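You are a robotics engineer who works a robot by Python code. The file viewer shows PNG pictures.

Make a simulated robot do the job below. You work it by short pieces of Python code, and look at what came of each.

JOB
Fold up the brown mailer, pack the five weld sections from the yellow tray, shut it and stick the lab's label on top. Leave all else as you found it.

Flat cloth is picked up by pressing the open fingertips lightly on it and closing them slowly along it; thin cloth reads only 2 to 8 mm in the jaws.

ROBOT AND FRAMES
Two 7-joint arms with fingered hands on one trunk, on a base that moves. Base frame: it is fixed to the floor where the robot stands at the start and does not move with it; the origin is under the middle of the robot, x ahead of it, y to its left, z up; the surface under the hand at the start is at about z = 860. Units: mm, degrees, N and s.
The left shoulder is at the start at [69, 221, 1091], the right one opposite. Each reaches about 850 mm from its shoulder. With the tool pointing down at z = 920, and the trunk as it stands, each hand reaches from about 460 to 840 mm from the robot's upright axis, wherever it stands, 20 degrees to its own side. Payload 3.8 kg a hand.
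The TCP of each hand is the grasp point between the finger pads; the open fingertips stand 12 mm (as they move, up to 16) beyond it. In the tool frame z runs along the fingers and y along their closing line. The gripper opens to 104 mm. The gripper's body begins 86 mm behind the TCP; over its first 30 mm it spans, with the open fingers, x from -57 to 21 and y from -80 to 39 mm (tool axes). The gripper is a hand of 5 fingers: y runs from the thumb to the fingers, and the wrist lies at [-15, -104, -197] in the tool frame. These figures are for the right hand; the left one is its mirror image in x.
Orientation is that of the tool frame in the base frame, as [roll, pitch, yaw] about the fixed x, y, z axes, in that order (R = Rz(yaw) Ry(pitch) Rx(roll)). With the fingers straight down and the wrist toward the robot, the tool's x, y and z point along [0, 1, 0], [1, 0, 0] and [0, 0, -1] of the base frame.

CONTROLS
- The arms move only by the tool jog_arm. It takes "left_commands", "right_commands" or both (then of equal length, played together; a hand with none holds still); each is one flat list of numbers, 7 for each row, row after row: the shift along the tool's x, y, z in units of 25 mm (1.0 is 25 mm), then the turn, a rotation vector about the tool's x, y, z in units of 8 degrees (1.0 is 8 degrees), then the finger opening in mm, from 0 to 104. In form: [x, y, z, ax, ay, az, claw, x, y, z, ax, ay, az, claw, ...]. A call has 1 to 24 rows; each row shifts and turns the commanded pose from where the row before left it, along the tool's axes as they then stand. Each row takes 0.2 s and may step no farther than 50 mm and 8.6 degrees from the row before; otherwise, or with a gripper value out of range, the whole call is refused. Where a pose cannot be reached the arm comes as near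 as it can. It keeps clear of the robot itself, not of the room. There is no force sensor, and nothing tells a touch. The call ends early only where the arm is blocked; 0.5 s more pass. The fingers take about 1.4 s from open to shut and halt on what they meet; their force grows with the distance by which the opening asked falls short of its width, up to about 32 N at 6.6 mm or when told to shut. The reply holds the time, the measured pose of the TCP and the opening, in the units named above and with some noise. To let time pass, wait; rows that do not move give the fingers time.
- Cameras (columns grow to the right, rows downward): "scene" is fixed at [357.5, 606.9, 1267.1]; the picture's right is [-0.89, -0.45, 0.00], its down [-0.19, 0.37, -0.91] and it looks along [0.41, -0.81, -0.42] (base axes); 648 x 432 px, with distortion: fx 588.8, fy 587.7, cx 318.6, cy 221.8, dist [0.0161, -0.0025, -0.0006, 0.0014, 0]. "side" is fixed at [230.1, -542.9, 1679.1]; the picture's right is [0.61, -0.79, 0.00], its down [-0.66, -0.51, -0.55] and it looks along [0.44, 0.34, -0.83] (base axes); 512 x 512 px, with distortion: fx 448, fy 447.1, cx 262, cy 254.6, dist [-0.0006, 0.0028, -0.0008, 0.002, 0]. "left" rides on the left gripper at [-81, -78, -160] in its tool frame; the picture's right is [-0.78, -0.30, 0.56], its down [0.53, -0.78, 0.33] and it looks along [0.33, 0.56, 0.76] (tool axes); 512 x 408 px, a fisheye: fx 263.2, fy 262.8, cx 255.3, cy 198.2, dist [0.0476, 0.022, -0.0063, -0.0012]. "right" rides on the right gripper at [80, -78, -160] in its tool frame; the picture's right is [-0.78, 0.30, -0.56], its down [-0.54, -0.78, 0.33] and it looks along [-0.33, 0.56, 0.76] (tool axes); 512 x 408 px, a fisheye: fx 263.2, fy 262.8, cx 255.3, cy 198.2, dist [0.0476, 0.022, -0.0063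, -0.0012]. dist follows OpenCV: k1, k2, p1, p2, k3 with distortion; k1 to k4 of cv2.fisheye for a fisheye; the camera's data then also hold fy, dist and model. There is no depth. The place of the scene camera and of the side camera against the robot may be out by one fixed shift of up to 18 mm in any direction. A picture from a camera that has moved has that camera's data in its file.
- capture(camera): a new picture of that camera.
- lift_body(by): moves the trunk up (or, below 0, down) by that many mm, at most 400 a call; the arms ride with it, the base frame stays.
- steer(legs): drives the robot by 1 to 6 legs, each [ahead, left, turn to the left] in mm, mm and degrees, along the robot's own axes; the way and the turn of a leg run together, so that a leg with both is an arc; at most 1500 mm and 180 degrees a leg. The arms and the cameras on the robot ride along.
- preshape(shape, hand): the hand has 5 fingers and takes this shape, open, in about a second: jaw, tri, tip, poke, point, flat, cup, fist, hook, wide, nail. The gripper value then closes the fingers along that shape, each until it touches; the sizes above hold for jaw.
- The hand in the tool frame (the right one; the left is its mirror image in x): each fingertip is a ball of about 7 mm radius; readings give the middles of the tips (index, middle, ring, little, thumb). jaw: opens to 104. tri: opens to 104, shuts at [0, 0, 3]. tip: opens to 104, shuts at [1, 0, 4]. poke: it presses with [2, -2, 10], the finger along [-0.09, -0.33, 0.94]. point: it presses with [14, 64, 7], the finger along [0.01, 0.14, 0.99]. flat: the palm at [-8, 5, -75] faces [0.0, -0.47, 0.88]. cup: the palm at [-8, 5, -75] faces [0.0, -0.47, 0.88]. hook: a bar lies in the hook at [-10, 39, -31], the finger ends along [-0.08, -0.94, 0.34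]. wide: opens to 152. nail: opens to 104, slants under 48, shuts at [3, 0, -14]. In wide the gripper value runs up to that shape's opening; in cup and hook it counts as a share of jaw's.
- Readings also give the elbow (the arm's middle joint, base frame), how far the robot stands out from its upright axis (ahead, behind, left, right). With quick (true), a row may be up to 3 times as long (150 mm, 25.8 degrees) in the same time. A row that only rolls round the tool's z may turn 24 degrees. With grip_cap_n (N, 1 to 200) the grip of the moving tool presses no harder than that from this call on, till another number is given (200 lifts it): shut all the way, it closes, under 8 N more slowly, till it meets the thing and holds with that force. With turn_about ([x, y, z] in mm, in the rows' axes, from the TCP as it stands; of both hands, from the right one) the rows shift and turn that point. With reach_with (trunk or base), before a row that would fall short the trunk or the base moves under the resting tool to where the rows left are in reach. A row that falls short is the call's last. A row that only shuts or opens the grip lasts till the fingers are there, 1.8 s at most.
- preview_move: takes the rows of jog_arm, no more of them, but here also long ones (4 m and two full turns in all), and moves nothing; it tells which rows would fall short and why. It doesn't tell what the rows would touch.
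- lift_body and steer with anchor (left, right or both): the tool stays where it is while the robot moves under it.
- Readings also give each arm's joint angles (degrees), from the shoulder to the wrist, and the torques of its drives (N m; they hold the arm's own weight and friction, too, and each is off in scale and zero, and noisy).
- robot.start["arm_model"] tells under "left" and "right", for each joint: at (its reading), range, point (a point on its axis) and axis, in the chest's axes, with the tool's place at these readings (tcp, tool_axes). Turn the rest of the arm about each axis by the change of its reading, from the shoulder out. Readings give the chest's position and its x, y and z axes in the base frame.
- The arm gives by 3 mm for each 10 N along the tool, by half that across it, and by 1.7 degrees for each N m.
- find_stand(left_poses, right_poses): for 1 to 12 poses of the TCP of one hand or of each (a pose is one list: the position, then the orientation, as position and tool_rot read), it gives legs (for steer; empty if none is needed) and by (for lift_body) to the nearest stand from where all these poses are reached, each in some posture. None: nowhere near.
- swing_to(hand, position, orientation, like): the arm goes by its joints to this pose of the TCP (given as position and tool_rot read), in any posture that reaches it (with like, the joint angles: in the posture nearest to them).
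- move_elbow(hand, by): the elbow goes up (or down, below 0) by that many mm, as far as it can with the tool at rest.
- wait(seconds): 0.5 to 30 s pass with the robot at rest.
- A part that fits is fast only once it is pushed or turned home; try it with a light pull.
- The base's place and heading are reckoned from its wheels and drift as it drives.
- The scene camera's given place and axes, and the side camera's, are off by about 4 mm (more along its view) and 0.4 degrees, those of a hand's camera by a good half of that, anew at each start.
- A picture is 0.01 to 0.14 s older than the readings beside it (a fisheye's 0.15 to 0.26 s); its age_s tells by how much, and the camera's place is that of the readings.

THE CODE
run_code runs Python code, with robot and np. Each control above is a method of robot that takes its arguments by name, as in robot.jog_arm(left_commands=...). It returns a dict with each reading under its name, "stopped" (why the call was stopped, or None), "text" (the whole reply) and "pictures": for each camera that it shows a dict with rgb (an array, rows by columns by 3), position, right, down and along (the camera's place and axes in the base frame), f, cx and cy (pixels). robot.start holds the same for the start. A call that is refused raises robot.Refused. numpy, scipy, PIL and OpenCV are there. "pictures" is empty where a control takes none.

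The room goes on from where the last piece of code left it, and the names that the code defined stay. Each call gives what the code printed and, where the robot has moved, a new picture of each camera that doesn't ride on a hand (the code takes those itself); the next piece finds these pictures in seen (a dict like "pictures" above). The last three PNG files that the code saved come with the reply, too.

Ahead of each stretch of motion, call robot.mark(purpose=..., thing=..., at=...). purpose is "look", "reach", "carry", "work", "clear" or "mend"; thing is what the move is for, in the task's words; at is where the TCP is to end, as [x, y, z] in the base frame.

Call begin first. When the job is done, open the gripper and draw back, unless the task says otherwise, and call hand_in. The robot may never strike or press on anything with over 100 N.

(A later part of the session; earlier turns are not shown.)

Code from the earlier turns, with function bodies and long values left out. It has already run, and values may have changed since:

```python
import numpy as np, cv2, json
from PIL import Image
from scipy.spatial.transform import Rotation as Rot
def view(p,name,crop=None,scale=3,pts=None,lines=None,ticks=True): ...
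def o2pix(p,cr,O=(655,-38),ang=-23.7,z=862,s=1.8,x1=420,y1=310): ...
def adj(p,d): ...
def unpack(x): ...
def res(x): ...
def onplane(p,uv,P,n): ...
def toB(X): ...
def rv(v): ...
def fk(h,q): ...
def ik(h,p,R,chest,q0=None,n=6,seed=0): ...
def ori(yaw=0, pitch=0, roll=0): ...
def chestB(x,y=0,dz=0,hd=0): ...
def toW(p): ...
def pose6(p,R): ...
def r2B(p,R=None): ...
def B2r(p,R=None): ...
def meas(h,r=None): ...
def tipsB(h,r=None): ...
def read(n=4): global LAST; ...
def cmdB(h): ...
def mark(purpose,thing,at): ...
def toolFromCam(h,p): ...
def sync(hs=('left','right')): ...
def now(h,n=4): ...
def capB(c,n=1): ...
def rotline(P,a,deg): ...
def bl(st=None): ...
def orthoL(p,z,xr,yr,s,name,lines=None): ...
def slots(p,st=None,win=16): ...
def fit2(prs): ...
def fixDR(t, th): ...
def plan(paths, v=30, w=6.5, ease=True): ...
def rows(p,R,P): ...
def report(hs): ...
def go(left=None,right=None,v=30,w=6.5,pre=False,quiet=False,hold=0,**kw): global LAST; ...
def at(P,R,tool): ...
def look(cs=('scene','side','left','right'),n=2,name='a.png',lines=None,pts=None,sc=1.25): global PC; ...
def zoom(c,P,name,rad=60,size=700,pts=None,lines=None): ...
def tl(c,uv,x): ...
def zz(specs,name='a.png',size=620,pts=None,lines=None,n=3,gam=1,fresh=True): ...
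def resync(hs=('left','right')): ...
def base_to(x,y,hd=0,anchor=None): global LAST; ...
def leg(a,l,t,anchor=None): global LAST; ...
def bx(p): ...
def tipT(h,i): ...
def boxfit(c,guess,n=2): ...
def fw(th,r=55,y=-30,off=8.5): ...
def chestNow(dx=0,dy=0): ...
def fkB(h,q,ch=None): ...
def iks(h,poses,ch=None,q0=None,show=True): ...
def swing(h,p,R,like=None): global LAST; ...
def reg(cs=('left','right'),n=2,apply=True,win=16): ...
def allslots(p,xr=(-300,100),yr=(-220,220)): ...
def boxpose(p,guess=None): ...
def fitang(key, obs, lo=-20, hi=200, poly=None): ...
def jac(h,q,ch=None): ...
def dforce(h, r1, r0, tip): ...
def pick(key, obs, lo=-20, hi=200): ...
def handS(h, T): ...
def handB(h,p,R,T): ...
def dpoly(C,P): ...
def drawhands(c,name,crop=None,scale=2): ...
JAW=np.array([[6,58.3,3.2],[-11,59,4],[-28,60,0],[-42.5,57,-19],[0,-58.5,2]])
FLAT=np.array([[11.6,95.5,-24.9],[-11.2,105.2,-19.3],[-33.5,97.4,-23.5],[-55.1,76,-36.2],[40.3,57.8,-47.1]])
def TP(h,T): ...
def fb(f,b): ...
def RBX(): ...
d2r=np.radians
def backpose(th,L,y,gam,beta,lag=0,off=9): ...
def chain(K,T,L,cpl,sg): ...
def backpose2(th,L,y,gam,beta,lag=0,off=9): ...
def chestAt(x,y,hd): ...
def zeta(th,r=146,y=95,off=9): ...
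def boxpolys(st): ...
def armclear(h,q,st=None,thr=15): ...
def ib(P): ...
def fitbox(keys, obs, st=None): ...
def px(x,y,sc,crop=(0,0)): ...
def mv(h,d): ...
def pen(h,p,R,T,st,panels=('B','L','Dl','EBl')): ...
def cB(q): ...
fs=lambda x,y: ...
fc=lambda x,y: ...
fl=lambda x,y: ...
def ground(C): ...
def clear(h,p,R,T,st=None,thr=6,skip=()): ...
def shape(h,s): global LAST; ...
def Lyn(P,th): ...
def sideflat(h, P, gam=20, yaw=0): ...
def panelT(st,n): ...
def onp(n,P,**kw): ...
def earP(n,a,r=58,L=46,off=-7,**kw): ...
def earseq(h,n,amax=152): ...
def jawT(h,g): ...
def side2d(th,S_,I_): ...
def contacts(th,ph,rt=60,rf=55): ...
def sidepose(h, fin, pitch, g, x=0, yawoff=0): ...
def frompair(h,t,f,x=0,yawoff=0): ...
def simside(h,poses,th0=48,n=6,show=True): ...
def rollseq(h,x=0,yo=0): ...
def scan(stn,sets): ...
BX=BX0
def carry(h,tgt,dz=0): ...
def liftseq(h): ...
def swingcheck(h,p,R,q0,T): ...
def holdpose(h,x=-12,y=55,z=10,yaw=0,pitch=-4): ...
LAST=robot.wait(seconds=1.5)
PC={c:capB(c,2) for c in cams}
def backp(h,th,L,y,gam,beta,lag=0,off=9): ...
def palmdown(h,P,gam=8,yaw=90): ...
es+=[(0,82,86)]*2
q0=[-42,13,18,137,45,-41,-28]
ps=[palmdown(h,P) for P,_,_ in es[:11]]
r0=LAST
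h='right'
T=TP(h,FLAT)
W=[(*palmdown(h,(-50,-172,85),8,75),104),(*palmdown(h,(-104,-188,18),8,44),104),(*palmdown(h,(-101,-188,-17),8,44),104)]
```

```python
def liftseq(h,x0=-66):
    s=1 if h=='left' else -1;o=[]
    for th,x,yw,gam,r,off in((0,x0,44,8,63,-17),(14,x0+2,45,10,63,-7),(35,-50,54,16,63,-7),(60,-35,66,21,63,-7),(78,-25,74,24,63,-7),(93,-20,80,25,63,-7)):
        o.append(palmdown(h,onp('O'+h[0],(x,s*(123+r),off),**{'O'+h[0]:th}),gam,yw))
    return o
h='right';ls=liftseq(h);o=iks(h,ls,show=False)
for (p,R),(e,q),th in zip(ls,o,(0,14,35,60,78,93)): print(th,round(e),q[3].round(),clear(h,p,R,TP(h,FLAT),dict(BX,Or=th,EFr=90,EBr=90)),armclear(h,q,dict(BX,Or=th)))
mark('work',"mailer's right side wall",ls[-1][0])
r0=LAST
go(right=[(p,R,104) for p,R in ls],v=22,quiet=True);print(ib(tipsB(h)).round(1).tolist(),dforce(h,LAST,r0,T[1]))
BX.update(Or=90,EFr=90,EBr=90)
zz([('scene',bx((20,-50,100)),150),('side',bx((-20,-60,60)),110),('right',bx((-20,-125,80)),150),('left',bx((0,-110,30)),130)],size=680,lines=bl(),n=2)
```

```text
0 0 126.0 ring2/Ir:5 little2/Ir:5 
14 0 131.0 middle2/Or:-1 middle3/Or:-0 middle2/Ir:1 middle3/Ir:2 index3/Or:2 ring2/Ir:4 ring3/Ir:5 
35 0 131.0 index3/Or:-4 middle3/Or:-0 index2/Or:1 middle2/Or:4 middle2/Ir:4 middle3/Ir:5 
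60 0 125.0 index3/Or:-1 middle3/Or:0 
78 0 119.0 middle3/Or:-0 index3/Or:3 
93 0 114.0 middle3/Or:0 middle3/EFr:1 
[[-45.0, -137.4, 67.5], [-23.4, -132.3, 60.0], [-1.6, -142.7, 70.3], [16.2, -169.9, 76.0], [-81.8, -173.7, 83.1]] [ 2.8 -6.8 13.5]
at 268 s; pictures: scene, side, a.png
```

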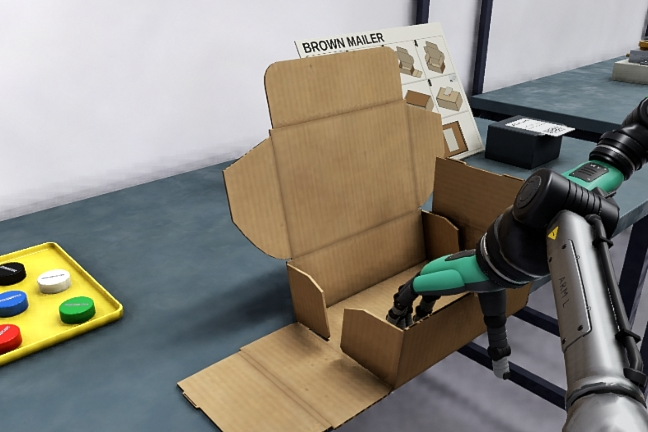

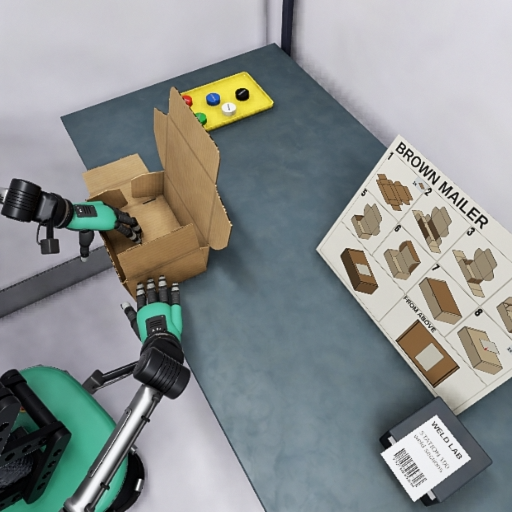

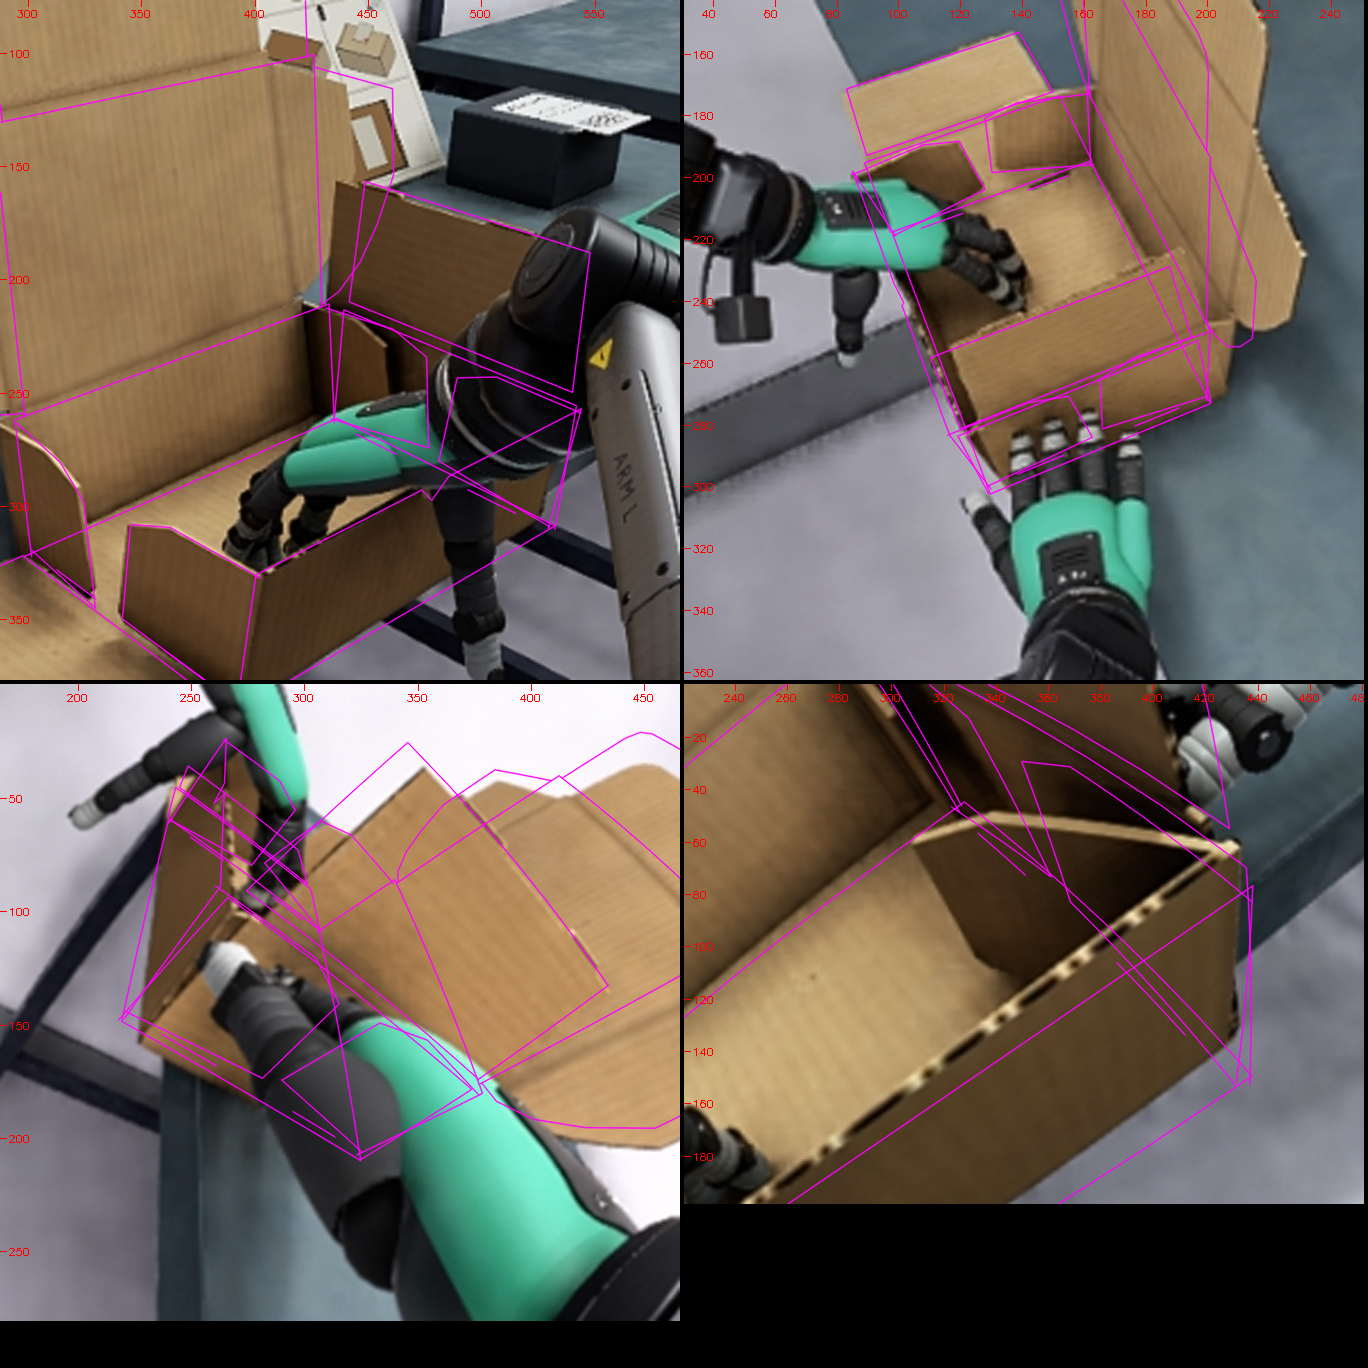

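```python
for c in('scene','side','left','right'): PC[c]=capB(c,4)
view(PC['left'],'a.png',(200,0,500,260),3.6)
view(PC['scene'],'b.png',(260,140,560,400),3.6)
view(PC['side'],'c.png',(70,140,250,320),5.5)
```

```text
at 268 s; pictures: a.png, b.png, c.png
```

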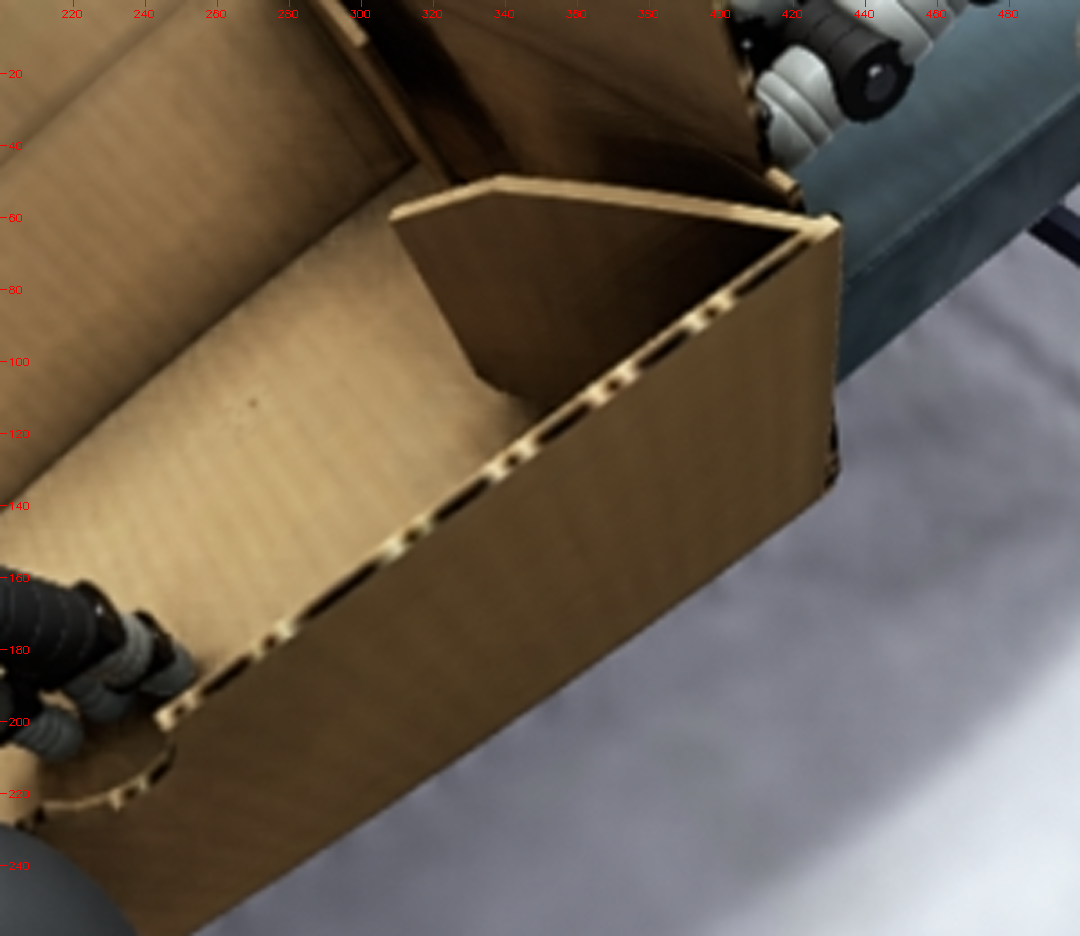

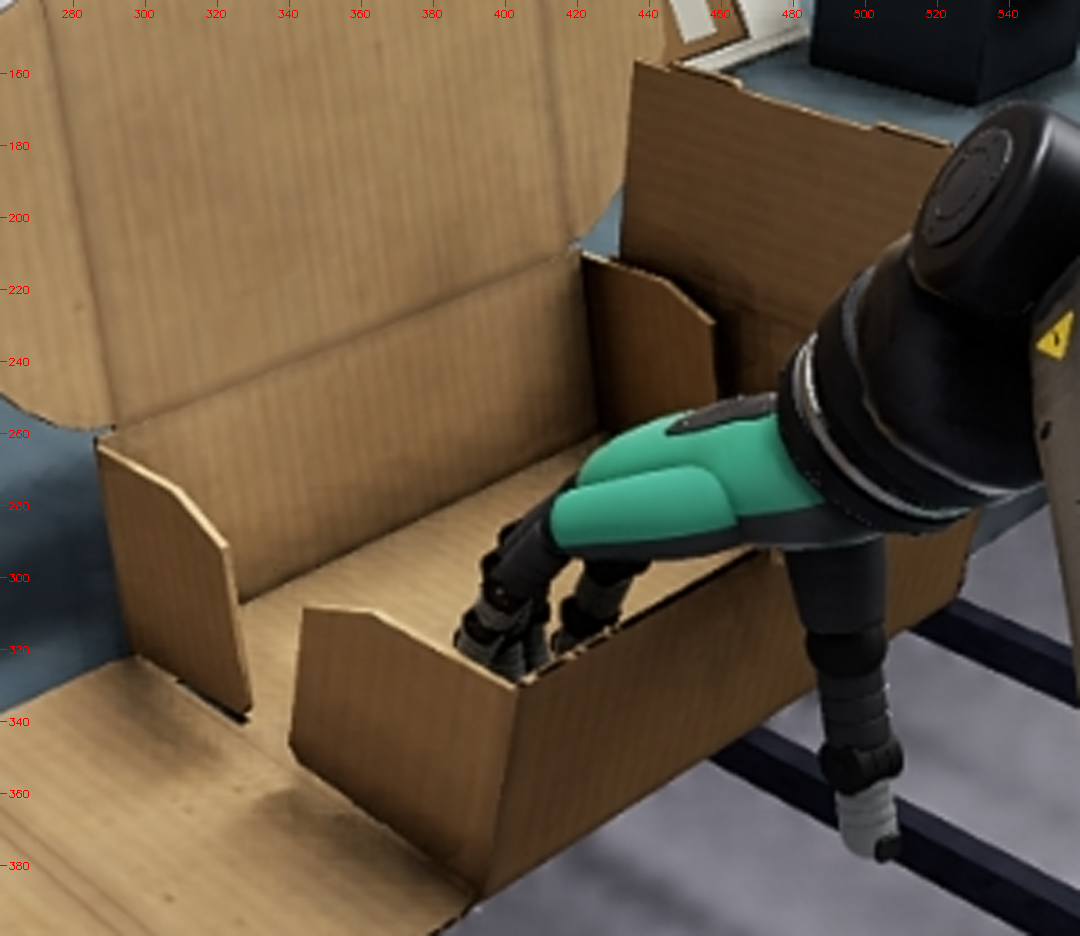

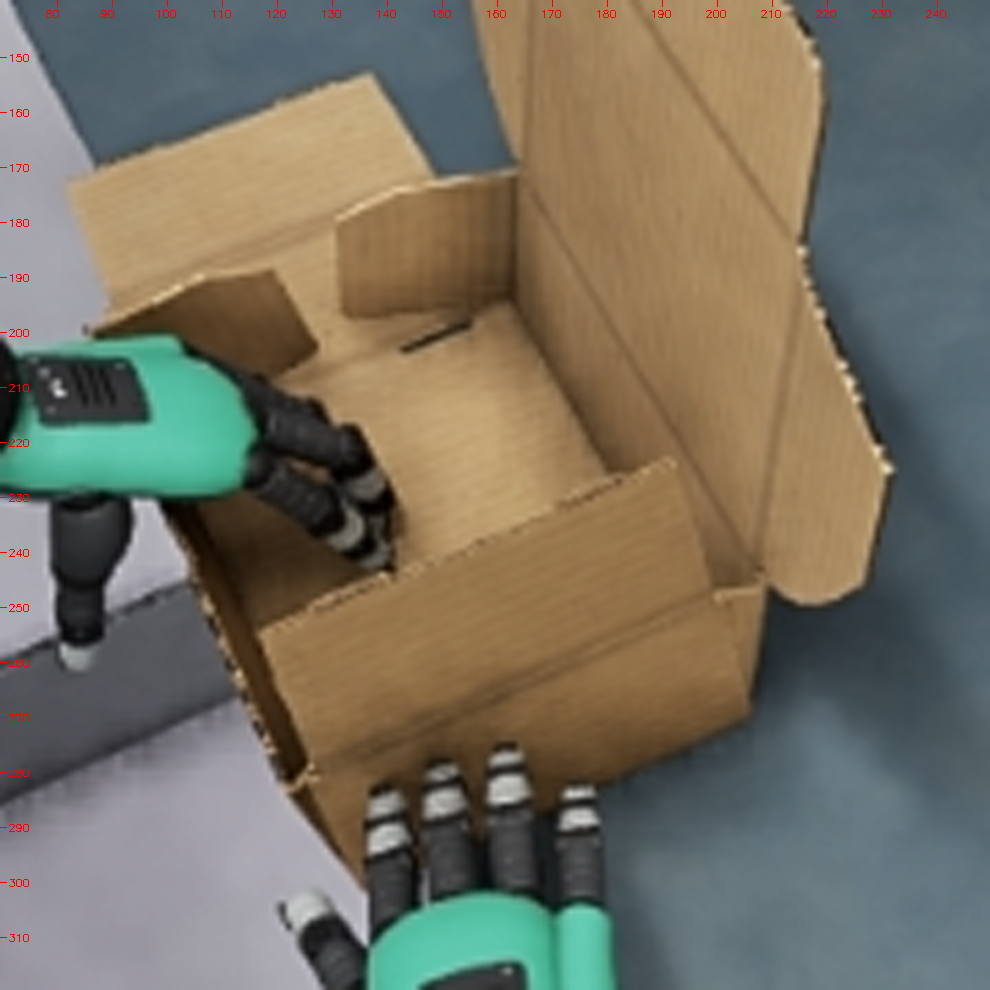

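```python
sd=lambda x,y:px(x,y,5.5,(70,140));lf=lambda x,y:px(x,y,3.6,(200,0));sc_=lambda x,y:px(x,y,3.6,(260,140))
obs=[('side',sd(68,183),'Il',1),('side',sd(373,73),'Il',2),('side',sd(751,712),'Or',3),('side',sd(258,632),'Ir',1),('side',sd(673,457),'Ir',2),('side',sd(766,577),'B',1),('side',sd(288,787),'F',1),
('left',lf(830,224),'F',1),('left',lf(497,183),'EFr',3),('left',lf(392,214),'EFr',2),('left',lf(478,377),'EFr',1),
('scene',sc_(518,686),'F',5),('scene',sc_(637,62),'Ir',2),('scene',sc_(582,252),'B',1),('scene',sc_(100,441),'B',2),('scene',sc_(668,278),'EBr',3),('scene',sc_(715,320),'EBr',2)]
st=fitbox(['x','y','yaw','F','B','Or','EFr','EBr'],obs)
zz([('scene',bx((20,-50,100)),150),('side',bx((-20,-60,60)),110),('right',bx((-20,-125,80)),150),('left',bx((0,-110,30)),130)],size=680,lines=bl(st),fresh=False)
```

```text
{'x': -131.1, 'y': -9.8, 'yaw': 0.4, 'F': 82.9, 'B': 76.0, 'Or': 92.6, 'EFr': 117.0, 'EBr': 99.4} res [-0.5  0.  -0.8  0.1 -0.6  0.6 -0.6 -0.3 -0.7  0.1 -0.4  0.8 -0.5  0.4
  0.7  0.2 -2.6  0.  -0.6 -1.2  1.   0.2  0.7 -0.9  0.4 -0.8 -0.2 -1.6
  0.1 -1.3 -0.1  0.3  0.1 -0.1]
at 268 s; pictures: a.png
```

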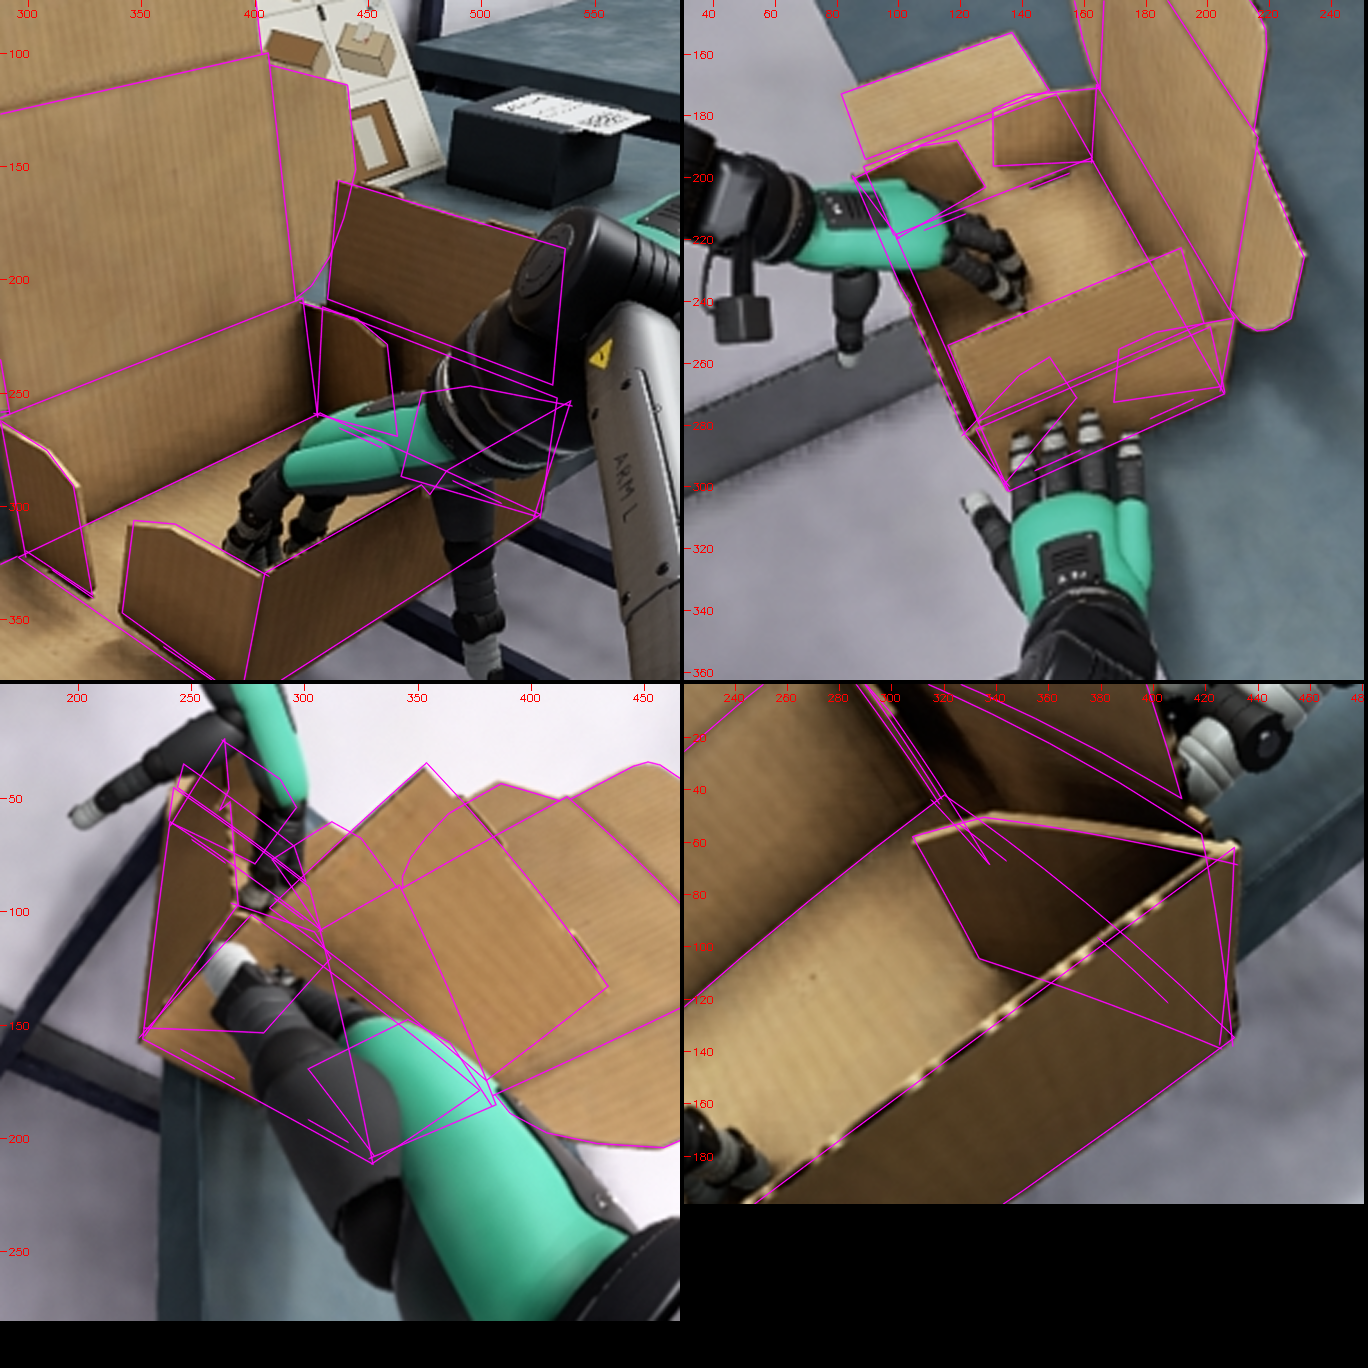

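```python
BX.update(st)
def rollseq(h,x=0,yo=0):
    o=[sidepose(h,contacts(40,0,rf=52)[1]+[6,-6],45,66,x,yo),sidepose(h,contacts(60,20,rf=52)[1],48,66,x,yo),sidepose(h,contacts(70,50,rf=52)[1],50,66,x,yo)]
    for k,(th,ph,rt,rf) in enumerate(((72,80,62,52),(80,94,62,54),(85,112,60,56),(87,130,54,55),(88,149,46,52),(90,164,41,48),(92,175,39,44))): o.append(frompair(h,*contacts(th,ph,rt,rf),x,yo*max(0,1-k/3)))
    return o
h='right';rs=rollseq(h,5);simside(h,rs)
T=TP(h,FLAT);s48=dict(BX,Or=48,EFr=87,EBr=87)
r1=palmdown(h,onp('Or',(-18,-186,-7),Or=70),20,82);r2=palmdown(h,onp('Or',(-12,-190,-7),Or=48),10,86)
p0,R0_,g0=rs[0];r3=(p0+RBX()@[0,-62,22],R0_)
for nm,(p,R),TT,s in(('r1',r1,T,dict(BX,Or=70)),('r2',r2,T,s48),('r3',r3,T,s48),('r3jaw',r3,TP(h,JAW),s48),('start',rs[0][:2],jawT(h,66),s48)):
    e,q=ik(h,p,R,chestNow(),LAST['right_joint angles'],n=1);print(nm,round(e),q.round(),ib(p+TT@R.T).round()[[1,4]].tolist(),clear(h,p,R,TT,s,12),armclear(h,q,s))
for f in(.25,.5,.75):
    p=r2[0]+(r3[0]-r2[0])*f;R=r2[1]@rv(Rot.from_matrix(r2[1].T@r3[1]).as_rotvec()*f);print(f,clear(h,p,R,T,s48,12))
Image.new('RGB',(4,4)).save('a.png')
```

```text
0 th 48 phi 0  | low 15 thumb3 g 66
1 th 59 phi 23 I:middle2@72 0.7N | low 59 thumb3 g 66
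2 th 71 phi 49 I:middle3@52 1.9N | low 63 thumb3 g 66
3 th 72 phi 79 I:middle3@52 3.1N | low 53 thumb3 g 59
4 th 79 phi 95 O:thumb3@67 1.4N I:middle3@56 3.4N | low 57 thumb3 g 59
5 th 84 phi 112 O:thumb3@65 3.0N I:middle3@57 4.0N | low 57 thumb3 g 56
6 th 86 phi 129 O:thumb3@59 5.1N I:middle3@56 4.7N | low 48 middle3 g 49
7 th 87 phi 148 O:thumb3@50 8.1N I:middle3@53 5.7N | low 34 middle3 g 36
8 th 88 phi 162 O:thumb3@44 11.7N I:index3@49 6.8N | low 29 middle3 g 23
9 th 89 phi 171 O:thumb3@42 14.5N I:index3@46 7.9N | low 28 middle3 g 14
r1 0 [ -4.  53.  11. 102. 101. -70. -65.] [[-18.0, -153.0, 58.0], [-76.0, -198.0, 71.0]] middle3/Or:0 index3/Or:6 ring3/Or:10 
r2 0 [  2.  45.  11.  88. 108. -78. -82.] [[-12.0, -174.0, 46.0], [-67.0, -225.0, 49.0]] middle3/Or:0 index3/Or:7 ring3/Or:8 middle3/Ir:8 index3/Ir:10 ring3/Ir:10 middle2/Ir:12 
r3 0 [ 10.  62.   2.  67. 144. -90. -96.] [[5.0, -273.0, 163.0], [-46.0, -326.0, 149.0]]  
r3jaw 0 [ 10.  62.   2.  67. 144. -90. -96.] [[5.0, -289.0, 113.0], [-6.0, -373.0, 32.0]]  
start 0 [ 12.  49.   8.  74. 128. -88. -89.] [[5.0, -238.0, 76.0], [-6.0, -298.0, 23.0]]  
0.25 middle3/Ir:-2 index3/Ir:5 ring3/Ir:5 middle2/Ir:10
0.5 middle3/Ir:-4 ring3/Ir:4 index3/Ir:4 middle2/Ir:10
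0.75
at 268 s; pictures: none, as the robot has not moved
```

```python
h='right';T=TP(h,FLAT)
r2=palmdown(h,onp('Or',(-12,-190,-7),Or=44),10,86);r2b=palmdown(h,(-5,-255,88),0,90);r3=(p0+RBX()@[0,-48,14],R0_)
mark('reach',"mailer's right inner flap",rs[0][0])
go(right=[(*r1,104),(*r2,104),(*r2b,104),(*r3,104)],v=32,quiet=True)
shape(h,'jaw');report([h]);print(ib(tipsB(h)).round(1).tolist())
BX.update(Or=48,EFr=87,EBr=87)
zz([('scene',bx((20,-50,100)),150),('side',bx((-20,-90,60)),110),('right',bx((-20,-180,80)),170),('left',bx((0,-110,30)),130)],size=680,lines=bl(),n=2)
```

```text
right pos [-134.6 -328.4   66.5] err [ 0.2  0.7 -0.1] [-0.   0.   0.2] grip 97.5 q [ 12  49  15  69 126 -96 -88] elb [-444. -490.  138.]
   tips [[-141.8, -284.5, 106.9], [-124.2, -282.3, 107.4], [-106.8, -282.0, 114.9], [-90.3, -300.7, 124.8], [-142.9, -362.0, 27.7]]
[[-12.6, -274.6, 106.9], [5.0, -272.5, 107.4], [22.4, -272.4, 114.9], [38.8, -291.2, 124.8], [-14.2, -352.1, 27.7]]
at 272 s; pictures: scene, side, a.png
```

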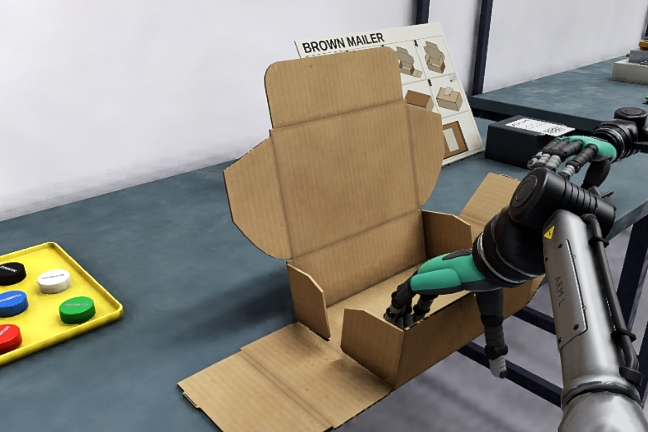

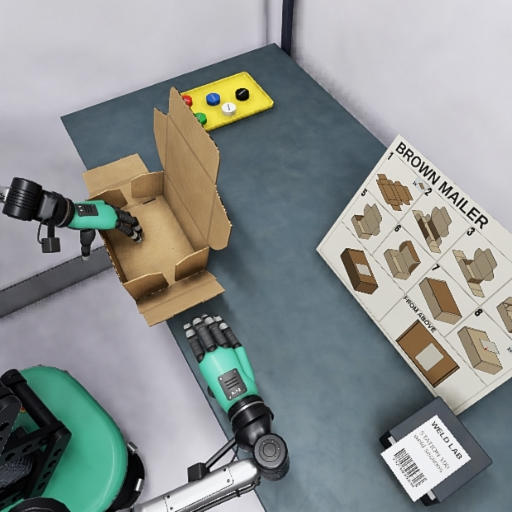

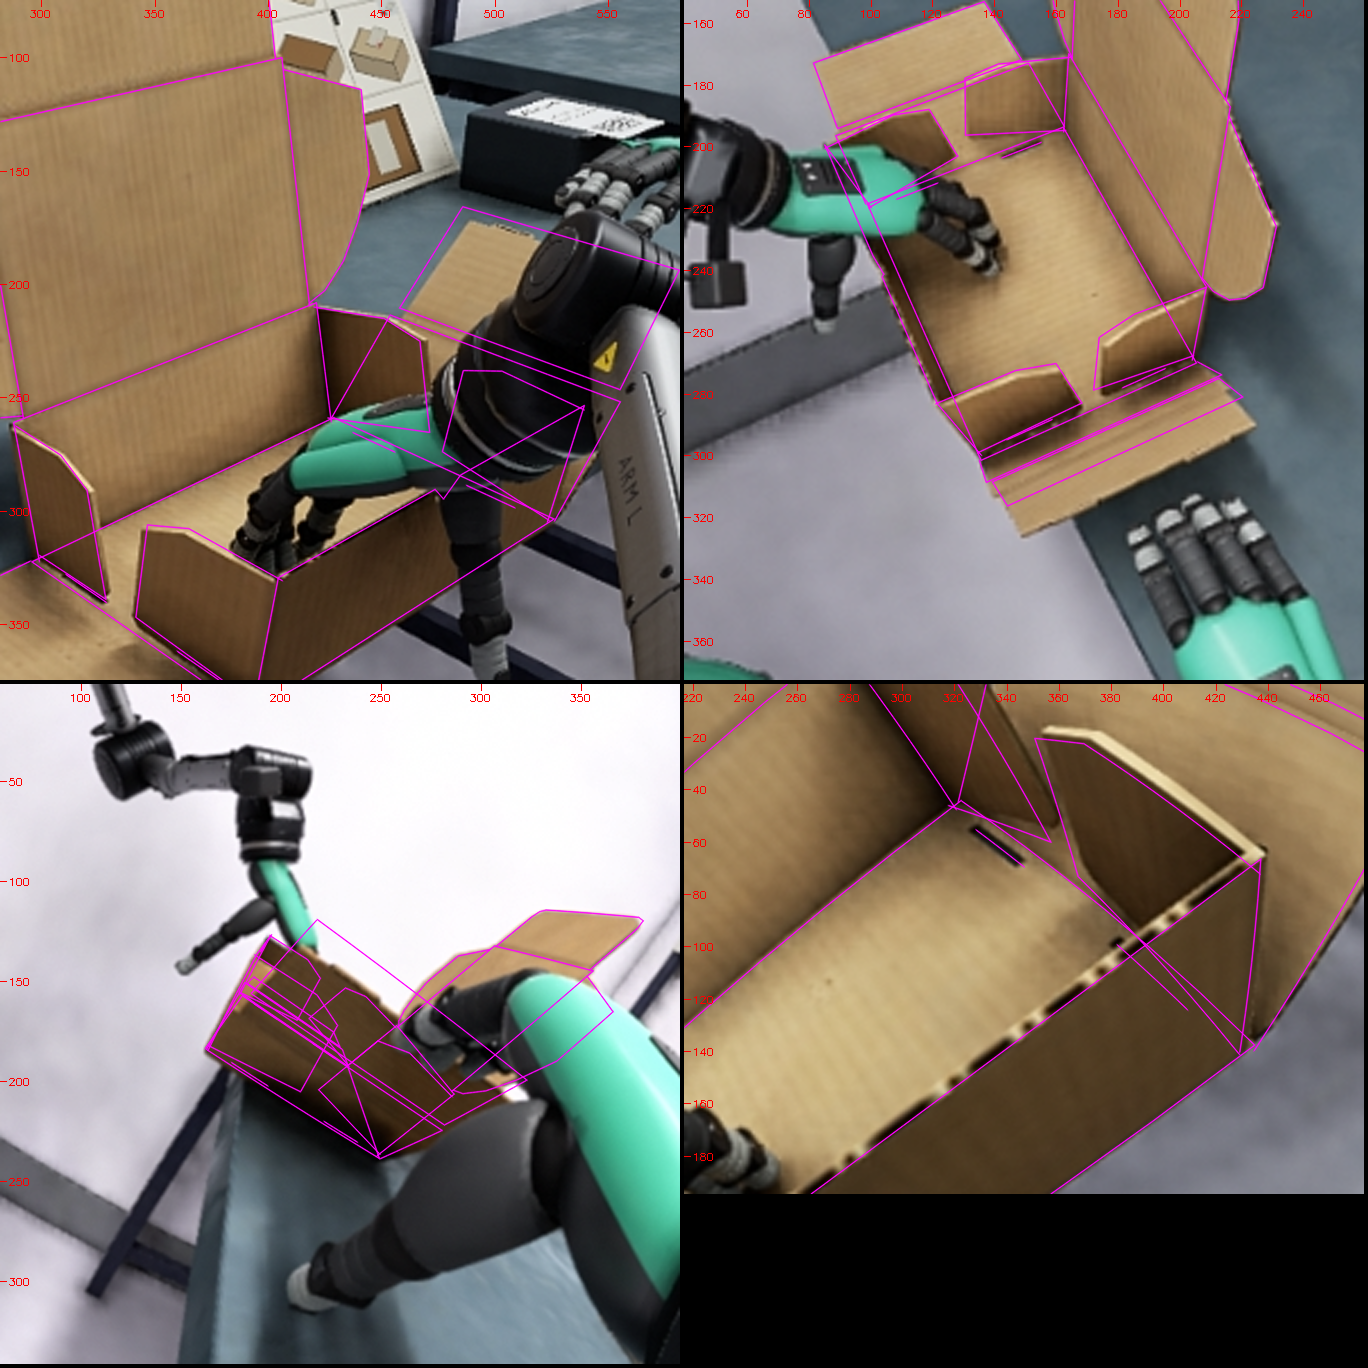

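```python
st=fitbox(['Or'],[('side',(149.5,326),'Ir',1),('side',(224.5,290),'Ir',2)]);BX.update(st)
h='right'
pre=sidepose(h,(268,72),40,60,5);rs[0]=sidepose(h,(236,73),42,62,5)
seq=[(*cmdB(h),104),pre,rs[0]]
for a,b in zip(seq[:-1],seq[1:]):
    for f in(.33,.66,1):
        p=a[0]+(b[0]-a[0])*f;R=a[1]@rv(Rot.from_matrix(a[1].T@b[1]).as_rotvec()*f);g=a[2]+(b[2]-a[2])*f;print(f,clear(h,p,R,jawT(h,g),BX,18))
simside(h,rs,th0=BX['Or'])
go(right=[pre]+rs,pre=True);Image.new('RGB',(4,4)).save('a.png')
```

```text
{'Or': 41.1} res [-0.8  0.  -0.3  0.5]
0.33 thumb3/table:17
0.66 
1 
0.33 ring2/Ir:9 ring3/Ir:10 middle2/Ir:10 middle3/Ir:11 index2/Ir:14 index3/Ir:15
0.66 ring2/Ir:2 middle2/Ir:2 ring3/Ir:3 middle3/Ir:4 index2/Ir:7 index3/Ir:8 little3/Ir:13 little2/Ir:14 index1/Ir:14 middle1/Ir:15 ring1/Ir:17
1 ring2/Ir:-6 middle2/Ir:-6 ring3/Ir:-4 middle3/Ir:-3 index2/Ir:-1 index3/Ir:1 little2/Ir:3 little3/Ir:4 index1/Ir:4 middle1/Ir:6 ring1/Ir:8 thumb3/table:17
0 th 42 phi 2 I:ring2@77 0.0N | low 17 thumb3 g 62
1 th 56 phi 29 I:middle3@53 1.1N | low 59 thumb3 g 66
2 th 65 phi 59 I:middle3@57 2.1N | low 63 thumb3 g 66
3 th 70 phi 82 O:thumb3@66 0.7N I:middle3@55 3.0N | low 53 thumb3 g 59
4 th 78 phi 95 O:thumb3@67 2.2N I:middle3@56 3.4N | low 57 thumb3 g 59
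5 th 84 phi 112 O:thumb3@65 4.0N I:middle3@57 3.9N | low 57 thumb3 g 56
6 th 86 phi 129 O:thumb3@59 6.1N I:middle3@56 4.7N | low 48 middle3 g 49
7 th 87 phi 148 O:thumb3@50 9.4N I:middle3@53 5.8N | low 34 middle3 g 36
8 th 88 phi 162 O:thumb3@44 13.0N I:index3@49 6.8N | low 29 middle3 g 23
9 th 89 phi 171 O:thumb3@42 15.9N I:index3@46 7.8N | low 28 middle3 g 14
20 rows; every row is in reach
right fingertips at the last pose, as now bent (base frame): [[501.0, -37.0, 888.0], [517.0, -43.0, 887.0], [532.0, -50.0, 891.0], [547.0, -54.0, 910.0], [461.0, -147.0, 913.0]]
at 274 s; pictures: scene, side
```

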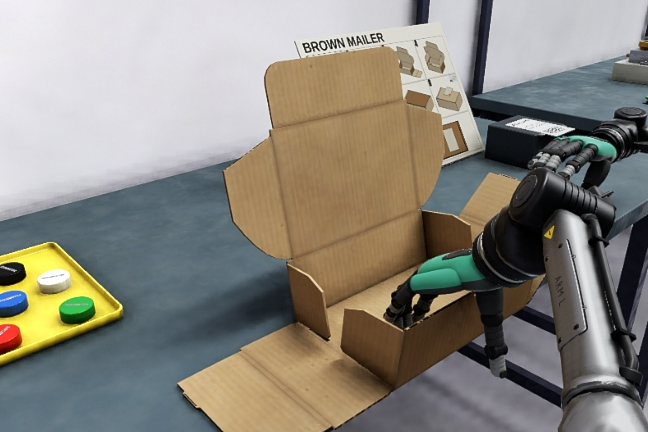

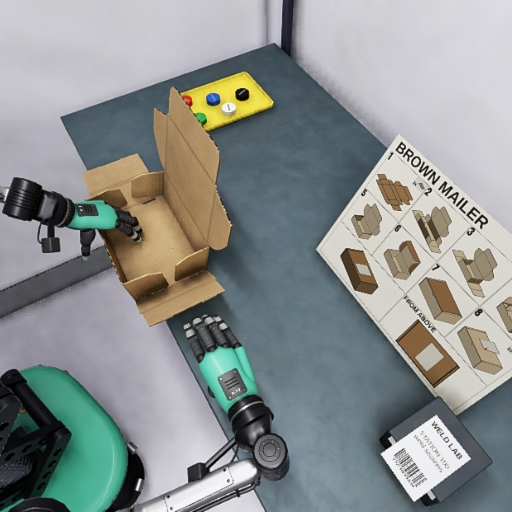

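```python
h='right'
mark('work',"mailer's right side wall and inner flap",rs[9][0])
go(right=[pre]+rs[:5],v=22,quiet=True);print(ib(tipsB(h)).round(1).tolist(),LAST['right_grip_width'])
BX.update(Or=78,Sr=47,Ir=47)
zz([('scene',bx((20,-50,80)),110),('side',bx((-10,-90,60)),80),('right',bx((-20,-110,70)),130),('left',bx((0,-110,50)),130)],size=680,lines=bl(),n=2)
```

```text
[[-12.4, -79.9, 101.9], [4.5, -82.5, 100.3], [20.5, -81.0, 105.2], [36.0, -88.5, 112.8], [-6.1, -144.6, 65.6]] 58.2
at 277 s; pictures: scene, side, a.png
```

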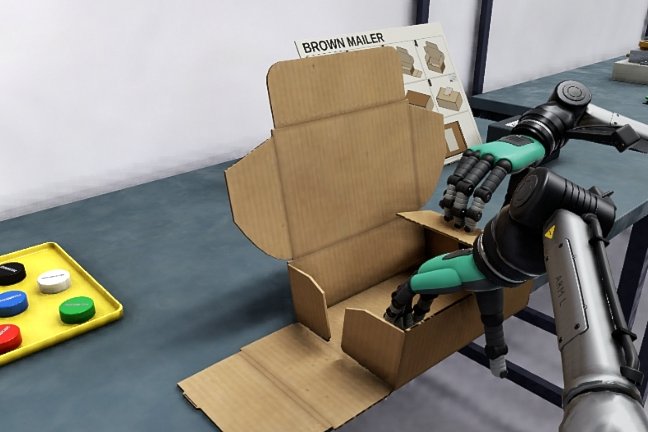

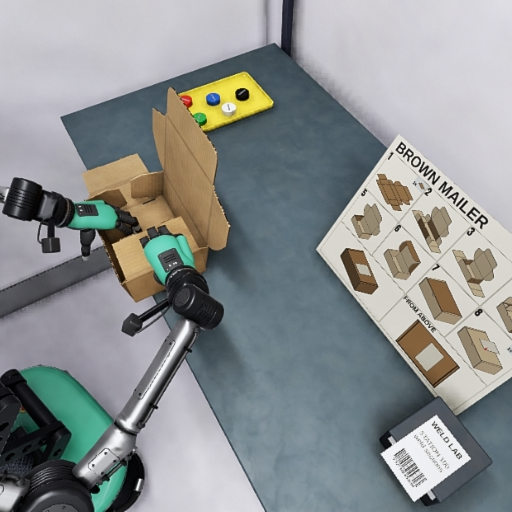

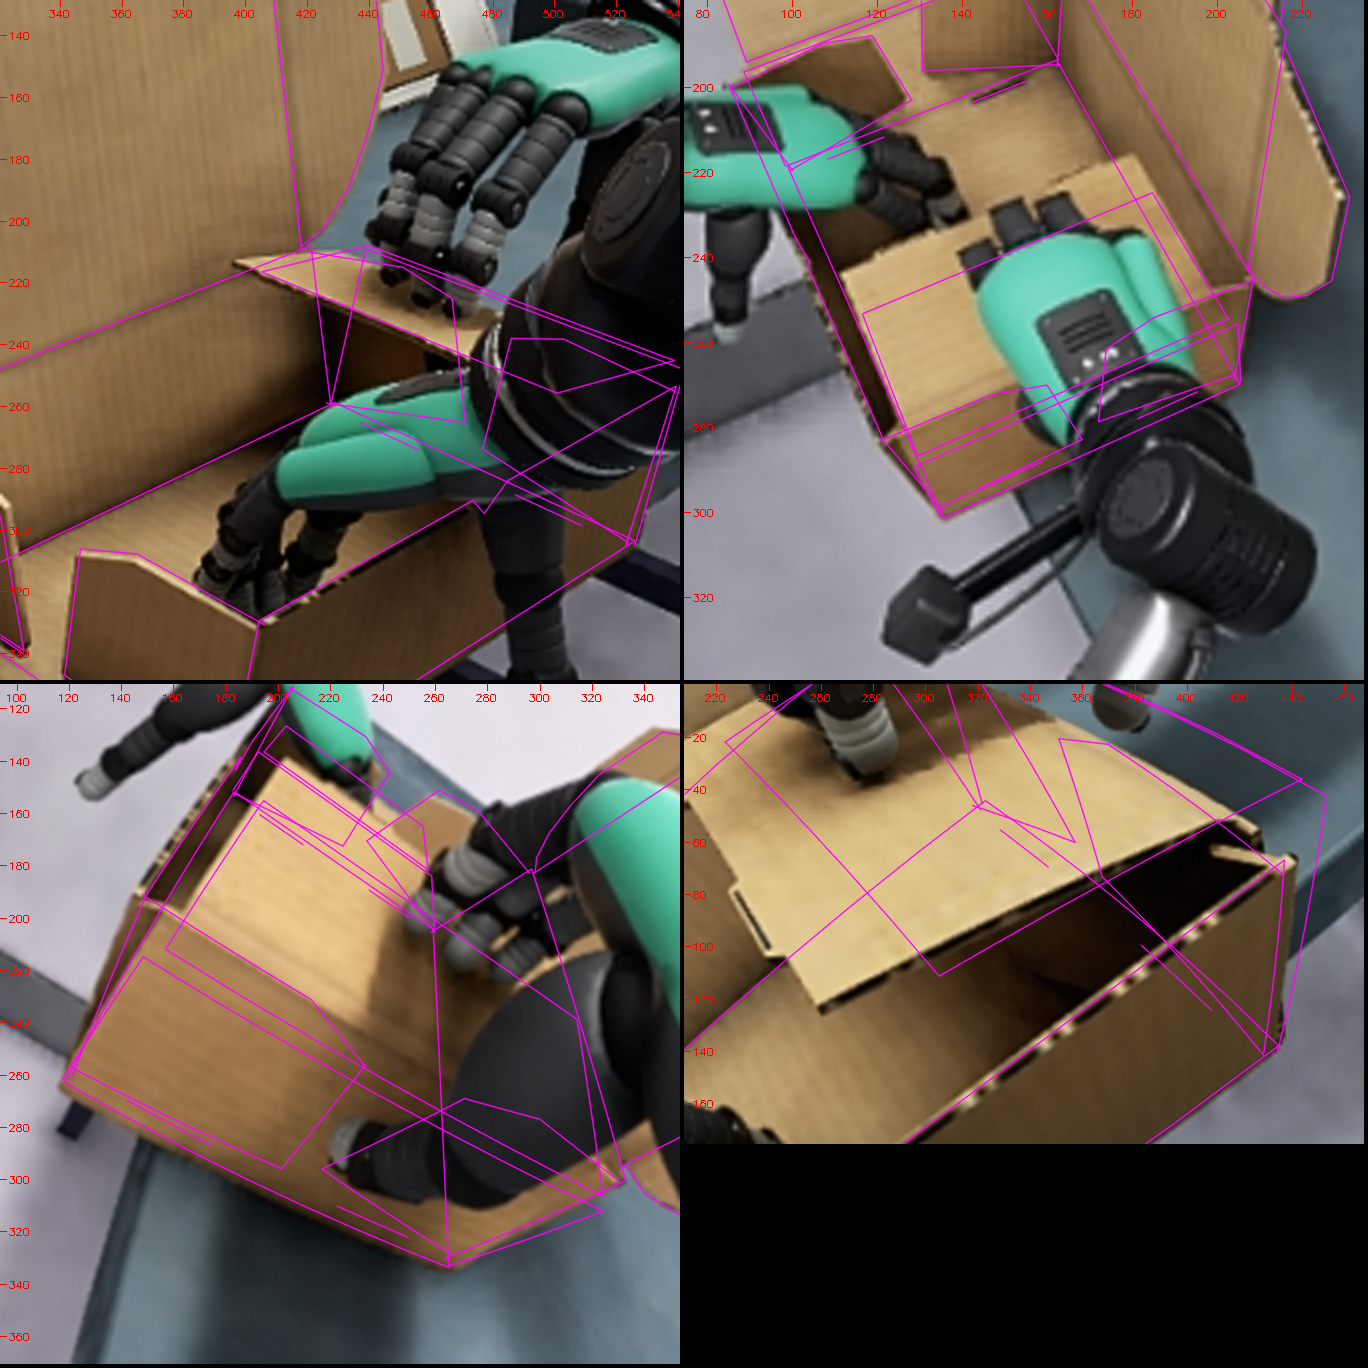

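```python
for c in('scene','side','left','right'): PC[c]=capB(c,4)
view(PC['left'],'a.png',(220,0,460,180),4.6)
PC['scene2']=dict(PC['scene'],rgb=255*(PC['scene']['rgb']/255.)**.6)
view(PC['scene2'],'b.png',(380,180,500,280),9)
view(PC['right'],'c.png',(110,110,290,290),5.5)
```

```text
at 277 s; pictures: a.png, b.png, c.png
```

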